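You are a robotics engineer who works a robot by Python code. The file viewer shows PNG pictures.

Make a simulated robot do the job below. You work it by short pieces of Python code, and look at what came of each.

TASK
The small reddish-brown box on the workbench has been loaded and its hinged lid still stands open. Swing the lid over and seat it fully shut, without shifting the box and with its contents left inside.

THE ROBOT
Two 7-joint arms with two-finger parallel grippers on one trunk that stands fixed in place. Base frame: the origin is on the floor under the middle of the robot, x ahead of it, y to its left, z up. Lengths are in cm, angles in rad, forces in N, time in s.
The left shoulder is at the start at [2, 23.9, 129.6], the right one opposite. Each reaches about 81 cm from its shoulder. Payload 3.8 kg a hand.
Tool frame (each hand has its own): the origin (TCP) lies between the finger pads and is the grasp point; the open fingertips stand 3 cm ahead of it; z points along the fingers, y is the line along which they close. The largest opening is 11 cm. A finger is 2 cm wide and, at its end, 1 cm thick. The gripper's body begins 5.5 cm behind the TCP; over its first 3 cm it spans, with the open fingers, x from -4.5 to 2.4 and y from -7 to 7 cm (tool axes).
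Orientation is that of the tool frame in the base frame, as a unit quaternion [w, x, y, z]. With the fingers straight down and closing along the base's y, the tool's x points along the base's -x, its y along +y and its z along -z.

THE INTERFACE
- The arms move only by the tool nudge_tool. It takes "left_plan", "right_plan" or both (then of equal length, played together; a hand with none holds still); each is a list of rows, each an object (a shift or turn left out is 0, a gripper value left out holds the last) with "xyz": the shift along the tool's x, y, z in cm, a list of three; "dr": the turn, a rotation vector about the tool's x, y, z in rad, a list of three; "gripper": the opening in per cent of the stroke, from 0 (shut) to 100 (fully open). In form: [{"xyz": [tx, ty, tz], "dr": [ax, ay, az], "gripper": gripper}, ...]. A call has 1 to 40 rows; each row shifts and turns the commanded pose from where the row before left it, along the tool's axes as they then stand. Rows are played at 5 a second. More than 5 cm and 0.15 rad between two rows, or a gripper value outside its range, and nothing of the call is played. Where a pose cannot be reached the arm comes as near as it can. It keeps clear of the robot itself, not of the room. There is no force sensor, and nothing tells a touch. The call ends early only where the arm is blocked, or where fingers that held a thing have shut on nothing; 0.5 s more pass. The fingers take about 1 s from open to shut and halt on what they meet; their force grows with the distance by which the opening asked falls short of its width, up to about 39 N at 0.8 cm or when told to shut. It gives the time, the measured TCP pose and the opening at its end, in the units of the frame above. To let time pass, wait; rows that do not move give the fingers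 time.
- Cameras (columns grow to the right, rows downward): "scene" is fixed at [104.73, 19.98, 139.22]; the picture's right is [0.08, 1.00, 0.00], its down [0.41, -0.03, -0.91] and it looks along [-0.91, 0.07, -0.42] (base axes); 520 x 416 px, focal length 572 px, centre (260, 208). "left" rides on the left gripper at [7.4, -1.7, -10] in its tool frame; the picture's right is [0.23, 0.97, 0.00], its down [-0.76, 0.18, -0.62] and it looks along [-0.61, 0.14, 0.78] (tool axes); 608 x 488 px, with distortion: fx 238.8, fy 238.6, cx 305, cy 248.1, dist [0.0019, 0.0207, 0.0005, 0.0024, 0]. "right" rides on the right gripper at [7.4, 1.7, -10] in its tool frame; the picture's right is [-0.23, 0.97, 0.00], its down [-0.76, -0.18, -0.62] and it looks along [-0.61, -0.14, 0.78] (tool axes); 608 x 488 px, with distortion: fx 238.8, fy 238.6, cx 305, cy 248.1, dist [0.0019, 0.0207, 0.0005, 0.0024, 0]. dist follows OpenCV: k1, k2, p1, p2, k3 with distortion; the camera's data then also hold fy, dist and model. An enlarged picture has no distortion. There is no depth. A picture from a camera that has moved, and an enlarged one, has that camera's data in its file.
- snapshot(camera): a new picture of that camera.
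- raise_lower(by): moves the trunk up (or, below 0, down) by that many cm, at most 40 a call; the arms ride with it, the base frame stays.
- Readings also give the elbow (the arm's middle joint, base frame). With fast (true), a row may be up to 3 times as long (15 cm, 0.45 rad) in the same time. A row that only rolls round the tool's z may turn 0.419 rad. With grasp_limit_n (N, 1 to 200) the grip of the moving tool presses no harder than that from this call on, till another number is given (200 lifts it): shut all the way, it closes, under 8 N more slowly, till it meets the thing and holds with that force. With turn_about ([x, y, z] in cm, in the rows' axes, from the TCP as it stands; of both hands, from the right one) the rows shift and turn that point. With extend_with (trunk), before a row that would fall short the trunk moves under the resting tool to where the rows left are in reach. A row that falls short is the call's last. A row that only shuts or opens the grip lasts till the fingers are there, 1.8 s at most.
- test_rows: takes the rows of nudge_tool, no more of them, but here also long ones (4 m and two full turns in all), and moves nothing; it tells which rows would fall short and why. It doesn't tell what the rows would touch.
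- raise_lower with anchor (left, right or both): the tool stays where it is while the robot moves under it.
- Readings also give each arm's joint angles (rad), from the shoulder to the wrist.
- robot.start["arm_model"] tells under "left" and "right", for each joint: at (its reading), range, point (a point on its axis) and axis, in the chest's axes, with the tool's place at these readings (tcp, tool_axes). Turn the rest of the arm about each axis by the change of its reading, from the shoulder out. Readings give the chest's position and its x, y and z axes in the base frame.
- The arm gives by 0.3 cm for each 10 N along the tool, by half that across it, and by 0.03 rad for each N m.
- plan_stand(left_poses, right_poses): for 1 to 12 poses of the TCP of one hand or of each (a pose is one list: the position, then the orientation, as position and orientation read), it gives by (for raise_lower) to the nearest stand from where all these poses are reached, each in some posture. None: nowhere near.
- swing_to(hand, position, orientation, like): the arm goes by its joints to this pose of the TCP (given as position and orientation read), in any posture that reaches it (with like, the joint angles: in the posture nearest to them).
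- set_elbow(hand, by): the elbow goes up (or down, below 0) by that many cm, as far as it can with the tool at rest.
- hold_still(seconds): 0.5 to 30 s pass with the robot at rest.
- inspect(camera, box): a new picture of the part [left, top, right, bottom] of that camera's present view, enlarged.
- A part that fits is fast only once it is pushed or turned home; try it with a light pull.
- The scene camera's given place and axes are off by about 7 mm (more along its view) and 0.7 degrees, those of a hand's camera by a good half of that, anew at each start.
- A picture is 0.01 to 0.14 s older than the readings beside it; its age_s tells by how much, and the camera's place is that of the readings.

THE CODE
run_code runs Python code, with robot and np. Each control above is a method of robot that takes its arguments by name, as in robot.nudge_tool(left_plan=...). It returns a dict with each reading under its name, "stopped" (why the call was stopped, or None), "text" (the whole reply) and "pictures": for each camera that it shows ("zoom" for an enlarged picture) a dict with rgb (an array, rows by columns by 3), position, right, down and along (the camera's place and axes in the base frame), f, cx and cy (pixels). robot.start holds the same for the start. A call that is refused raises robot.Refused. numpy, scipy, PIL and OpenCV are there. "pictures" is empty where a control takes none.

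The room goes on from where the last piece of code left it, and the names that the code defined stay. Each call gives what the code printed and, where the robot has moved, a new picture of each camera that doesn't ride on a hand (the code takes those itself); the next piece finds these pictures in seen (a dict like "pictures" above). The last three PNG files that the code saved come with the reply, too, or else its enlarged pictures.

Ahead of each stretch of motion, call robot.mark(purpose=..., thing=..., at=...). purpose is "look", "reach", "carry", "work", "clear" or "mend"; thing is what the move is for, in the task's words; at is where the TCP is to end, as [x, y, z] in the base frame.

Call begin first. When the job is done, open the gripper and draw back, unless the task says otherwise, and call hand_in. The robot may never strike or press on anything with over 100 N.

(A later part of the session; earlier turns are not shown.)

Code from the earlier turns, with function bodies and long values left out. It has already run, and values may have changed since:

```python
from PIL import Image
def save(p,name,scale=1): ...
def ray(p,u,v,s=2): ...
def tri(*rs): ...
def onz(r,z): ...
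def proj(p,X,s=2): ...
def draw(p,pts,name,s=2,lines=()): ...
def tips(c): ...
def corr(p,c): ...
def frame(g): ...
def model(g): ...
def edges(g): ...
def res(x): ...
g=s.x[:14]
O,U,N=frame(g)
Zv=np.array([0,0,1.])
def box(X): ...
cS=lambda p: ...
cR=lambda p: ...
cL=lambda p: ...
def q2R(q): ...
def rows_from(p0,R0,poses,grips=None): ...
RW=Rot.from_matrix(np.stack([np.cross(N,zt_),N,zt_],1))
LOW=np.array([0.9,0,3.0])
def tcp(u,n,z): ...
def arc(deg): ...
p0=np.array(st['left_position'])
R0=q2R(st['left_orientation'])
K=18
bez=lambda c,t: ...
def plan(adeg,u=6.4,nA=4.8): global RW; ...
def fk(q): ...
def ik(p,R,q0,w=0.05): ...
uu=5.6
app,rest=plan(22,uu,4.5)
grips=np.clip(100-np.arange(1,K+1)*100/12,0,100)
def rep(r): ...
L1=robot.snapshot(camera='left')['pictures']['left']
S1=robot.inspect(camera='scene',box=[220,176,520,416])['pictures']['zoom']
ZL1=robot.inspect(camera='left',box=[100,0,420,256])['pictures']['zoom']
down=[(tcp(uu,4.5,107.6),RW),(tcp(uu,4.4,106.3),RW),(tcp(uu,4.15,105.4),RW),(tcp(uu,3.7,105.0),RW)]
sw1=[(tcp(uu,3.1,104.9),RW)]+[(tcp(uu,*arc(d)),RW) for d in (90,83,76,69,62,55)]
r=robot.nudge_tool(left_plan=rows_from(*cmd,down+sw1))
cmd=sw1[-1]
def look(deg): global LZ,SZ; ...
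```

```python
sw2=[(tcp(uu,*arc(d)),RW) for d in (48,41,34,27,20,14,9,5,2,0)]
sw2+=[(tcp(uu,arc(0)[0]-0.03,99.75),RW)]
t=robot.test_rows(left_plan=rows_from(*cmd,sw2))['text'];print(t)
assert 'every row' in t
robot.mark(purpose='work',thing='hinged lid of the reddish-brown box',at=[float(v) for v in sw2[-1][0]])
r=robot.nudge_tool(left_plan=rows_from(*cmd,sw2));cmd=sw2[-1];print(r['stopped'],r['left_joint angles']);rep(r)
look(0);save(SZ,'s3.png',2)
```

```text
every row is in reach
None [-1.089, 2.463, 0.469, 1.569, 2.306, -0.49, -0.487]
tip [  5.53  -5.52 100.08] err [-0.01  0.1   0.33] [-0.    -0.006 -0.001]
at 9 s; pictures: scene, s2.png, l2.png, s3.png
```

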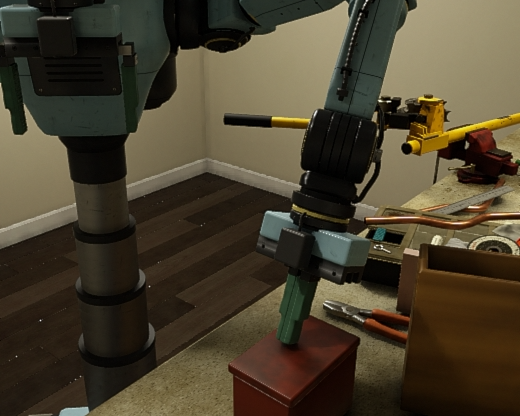

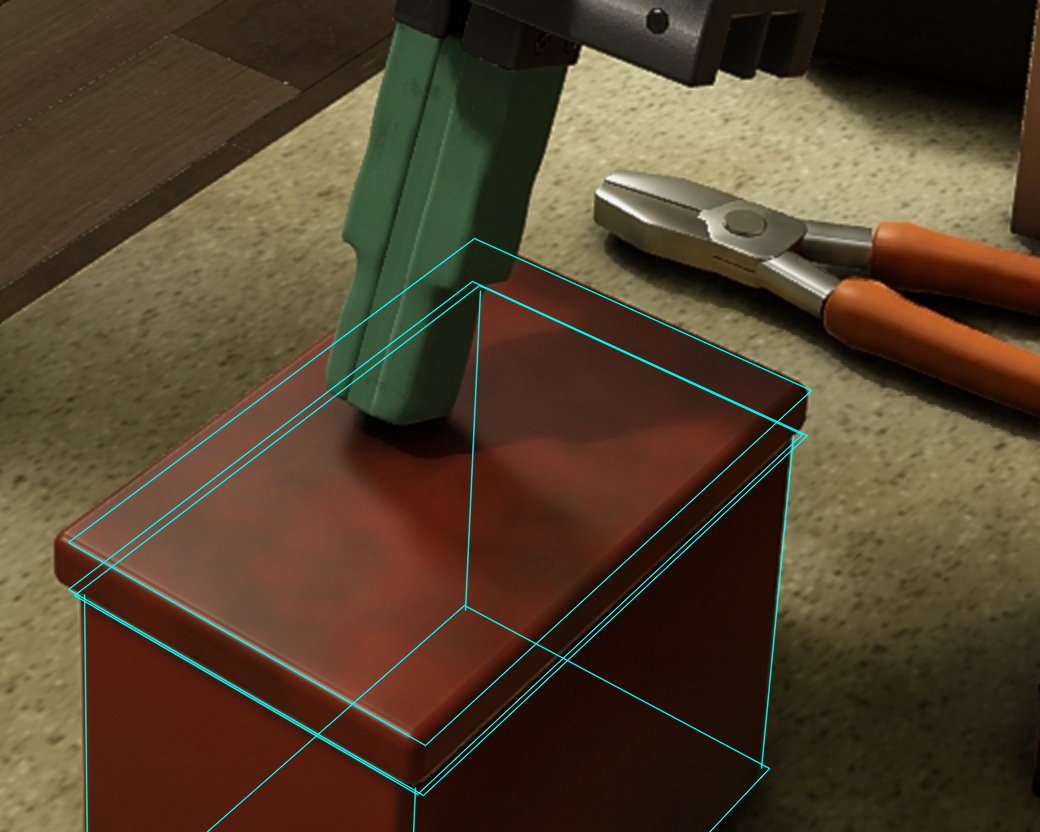

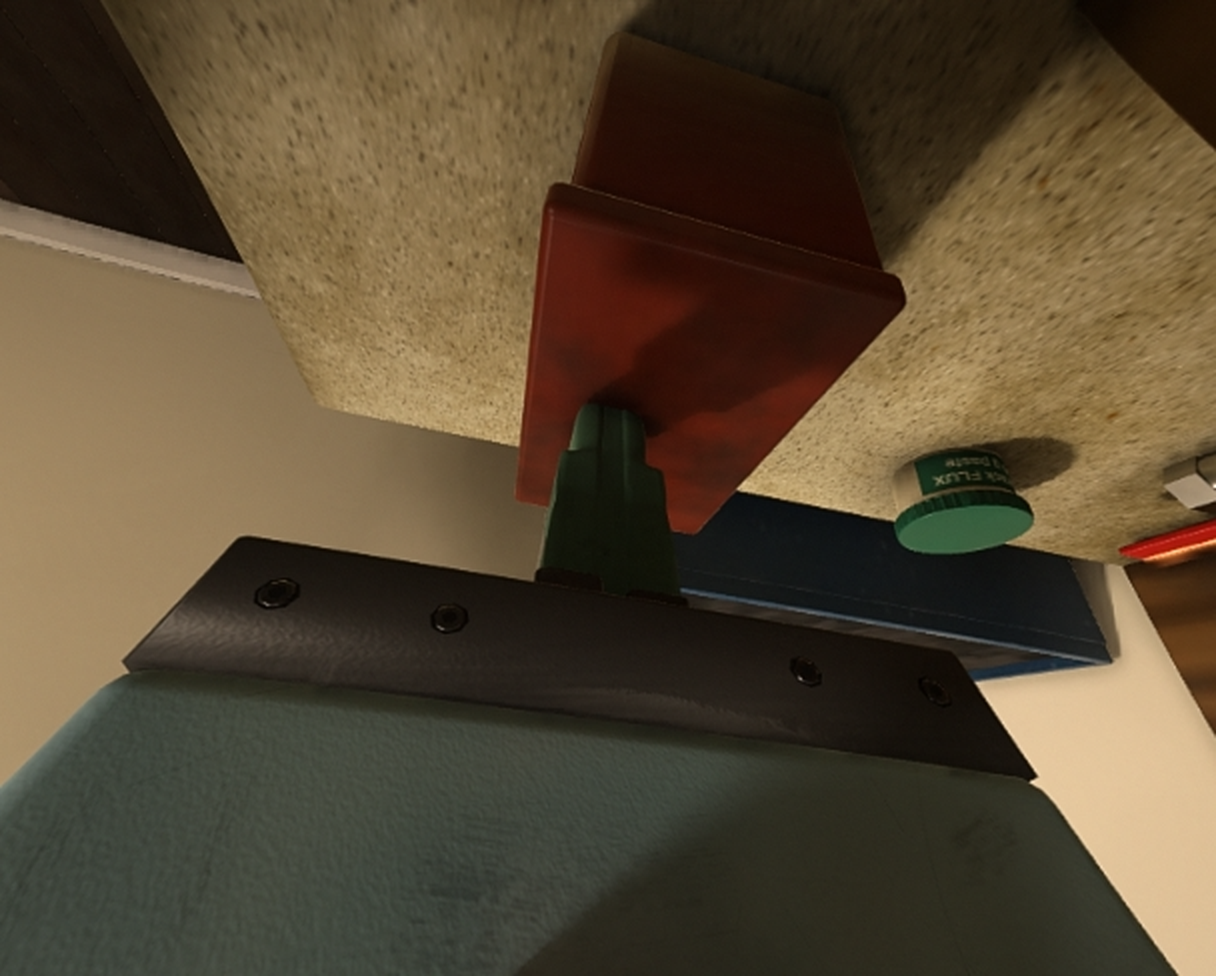

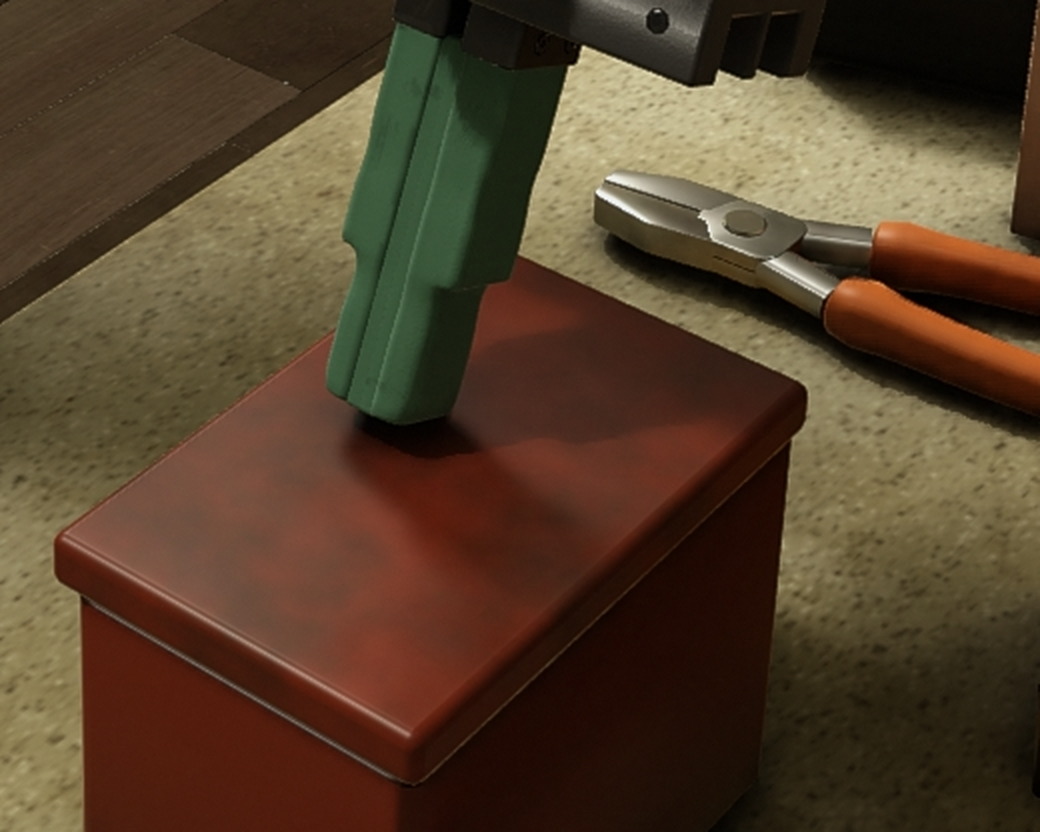

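```python
G1=robot.inspect(camera='scene',box=[222,350,304,416])['pictures']['zoom']
def bright(p,name):
    a=(np.asarray(p['rgb'])/255.)**0.6*255
    Image.fromarray(a.astype(np.uint8)).resize((a.shape[1]*2,a.shape[0]*2),Image.LANCZOS).save(name)
bright(G1,'g1.png')
G2=robot.inspect(camera='left',box=[260,10,470,178])['pictures']['zoom'];bright(G2,'g2.png')
```

```text
at 9 s; pictures: g1.png, g2.png
```

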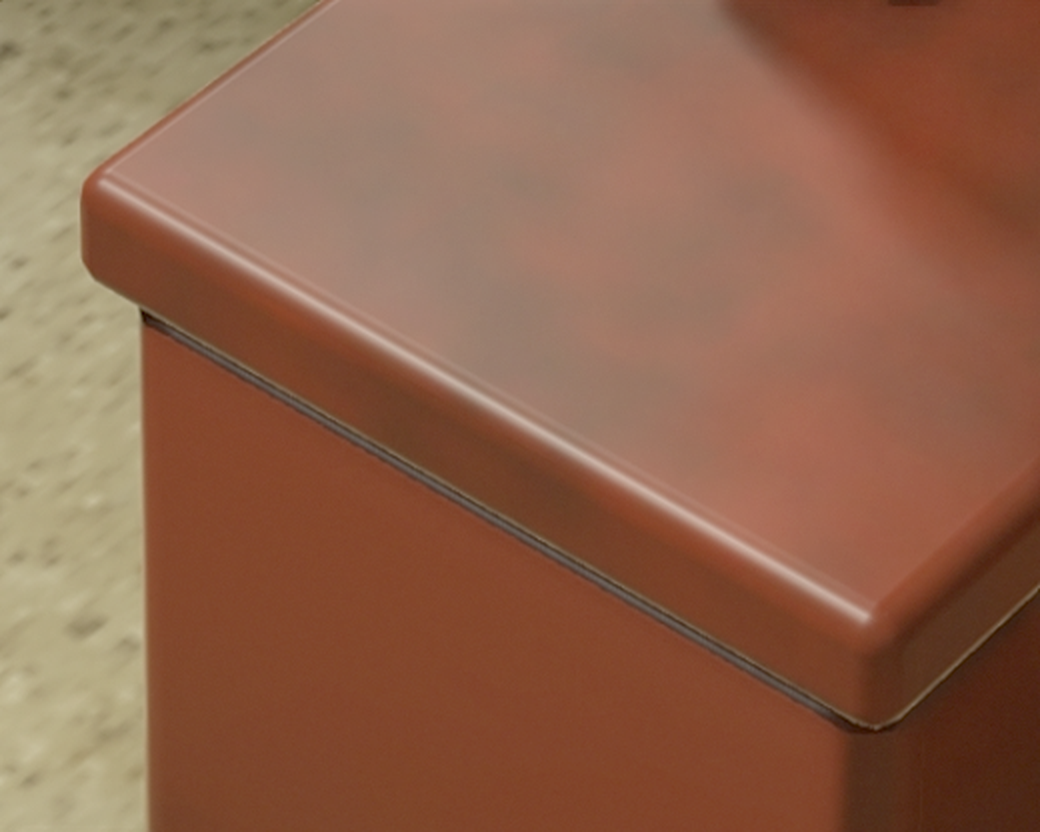

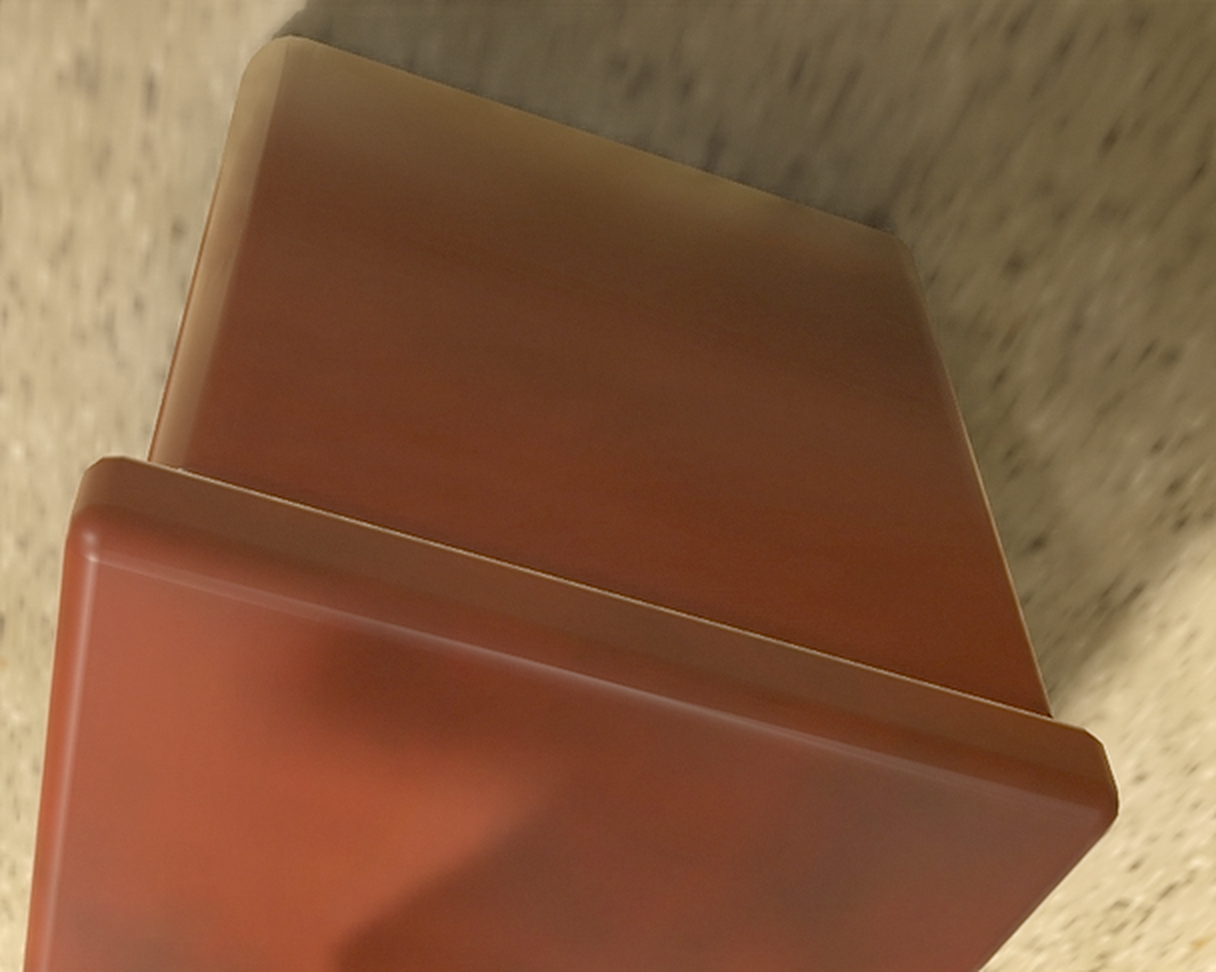

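```python
pc=cmd[0]
offs=[(0,0.8),(0,2.2),(0.4,4.3),(1.2,6.8),(2.2,9.3),(3.2,11.6),(4.0,13.4),(4.5,14.5),(4.7,15)]
up=[(pc-U*b+Zv*h,RW) for b,h in offs]
gr=[0,0,15,35,55,75,90,100,100]
rows=rows_from(*cmd,up,gr)
t=robot.test_rows(left_plan=rows)['text'];print(t);assert 'every row' in t
robot.mark(purpose='clear',thing='hinged lid of the reddish-brown box',at=[float(v) for v in up[-1][0]])
r=robot.nudge_tool(left_plan=rows);cmd=up[-1];print(r['stopped'],r['left_gripper_width']);rep(r)
G3=robot.inspect(camera='scene',box=[222,350,304,416])['pictures']['zoom'];bright(G3,'g3.png')
look(0)
```

```text
every row is in reach
None 11.01
tip [  0.92  -5.59 114.63] err [ 0.03 -0.01 -0.12] [0.    0.001 0.001]
at 11 s; pictures: scene, g3.png, s2.png, l2.png
```

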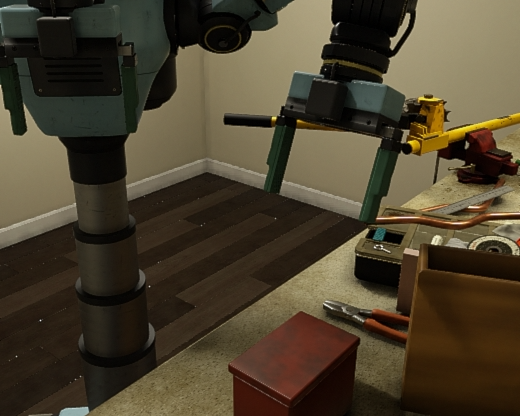

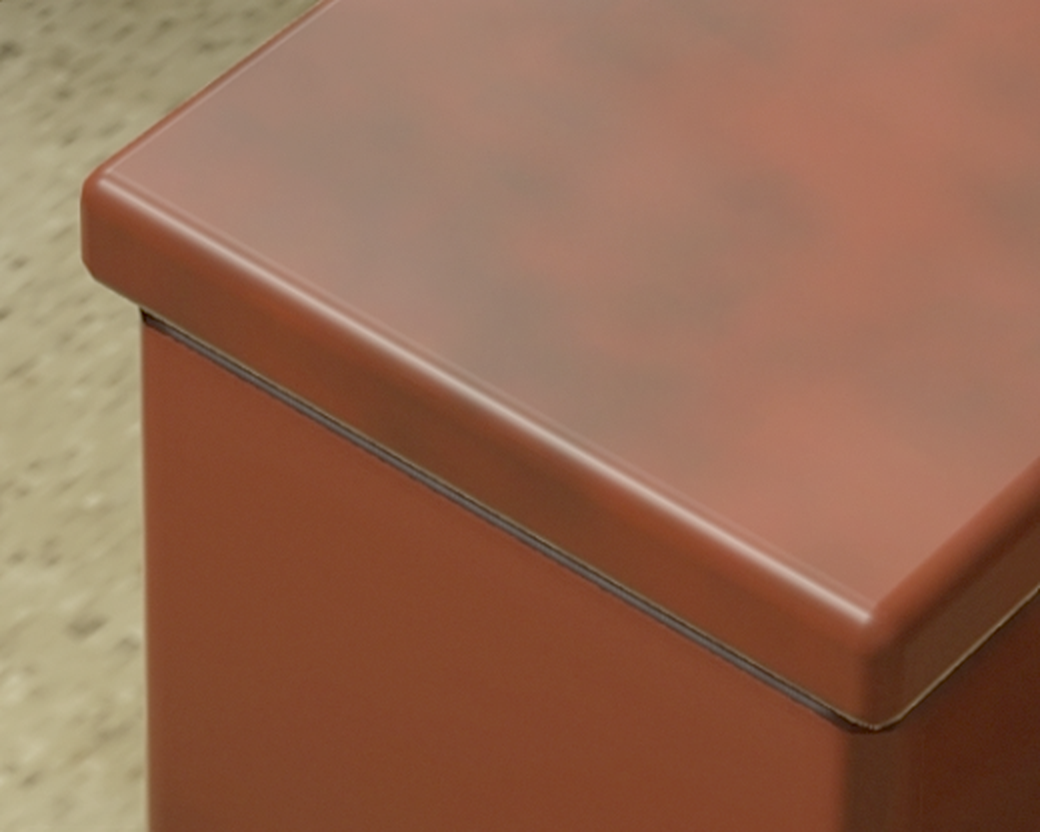

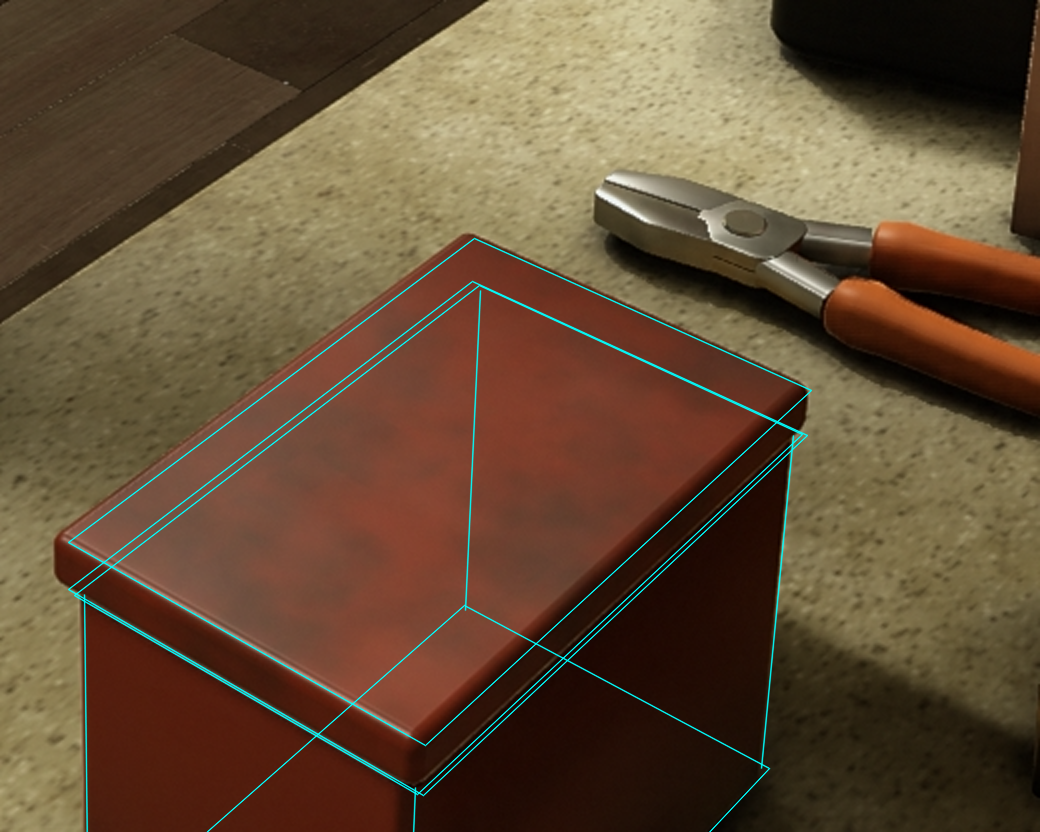

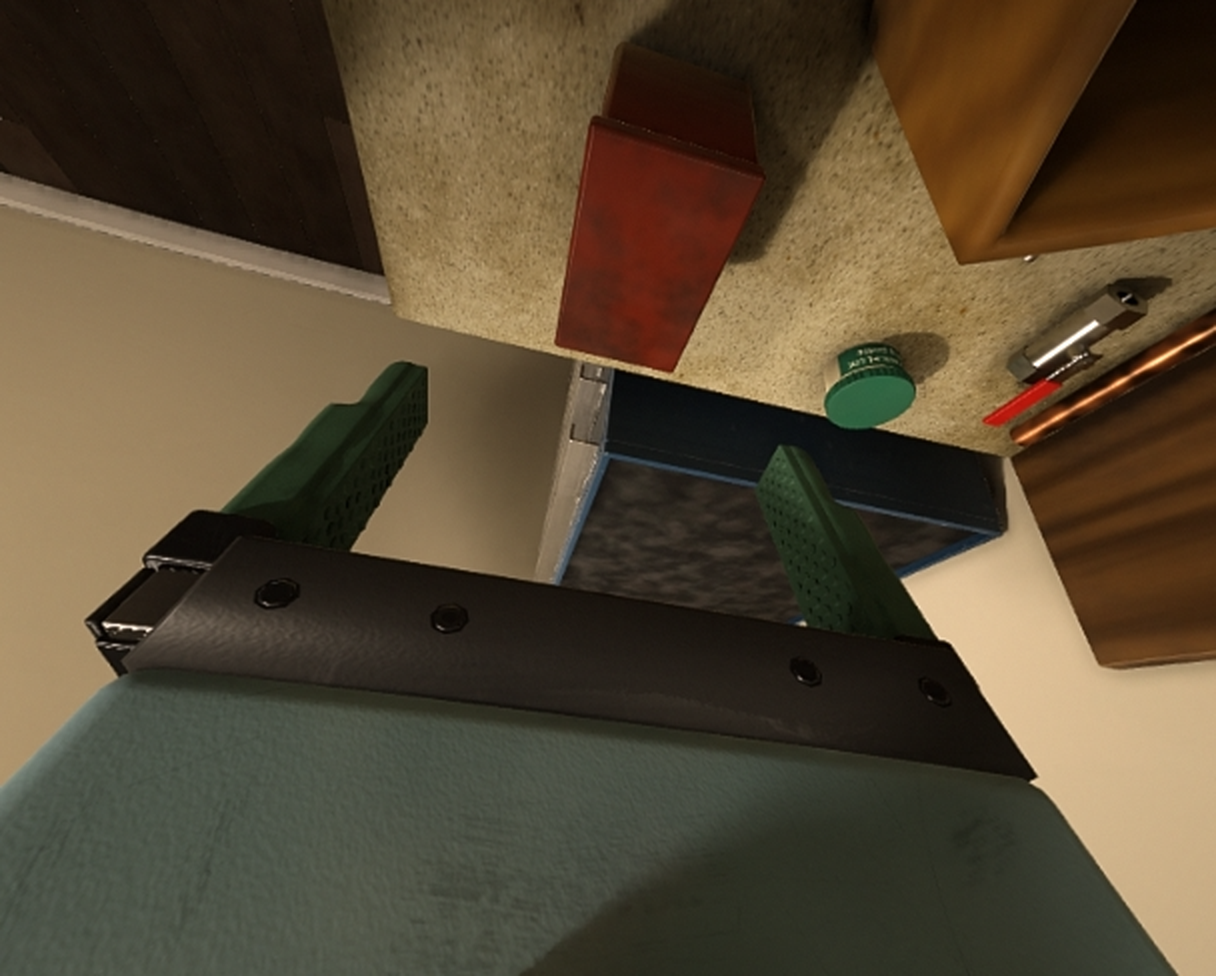

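Request:
hand_in()

```text
Handed in.
```

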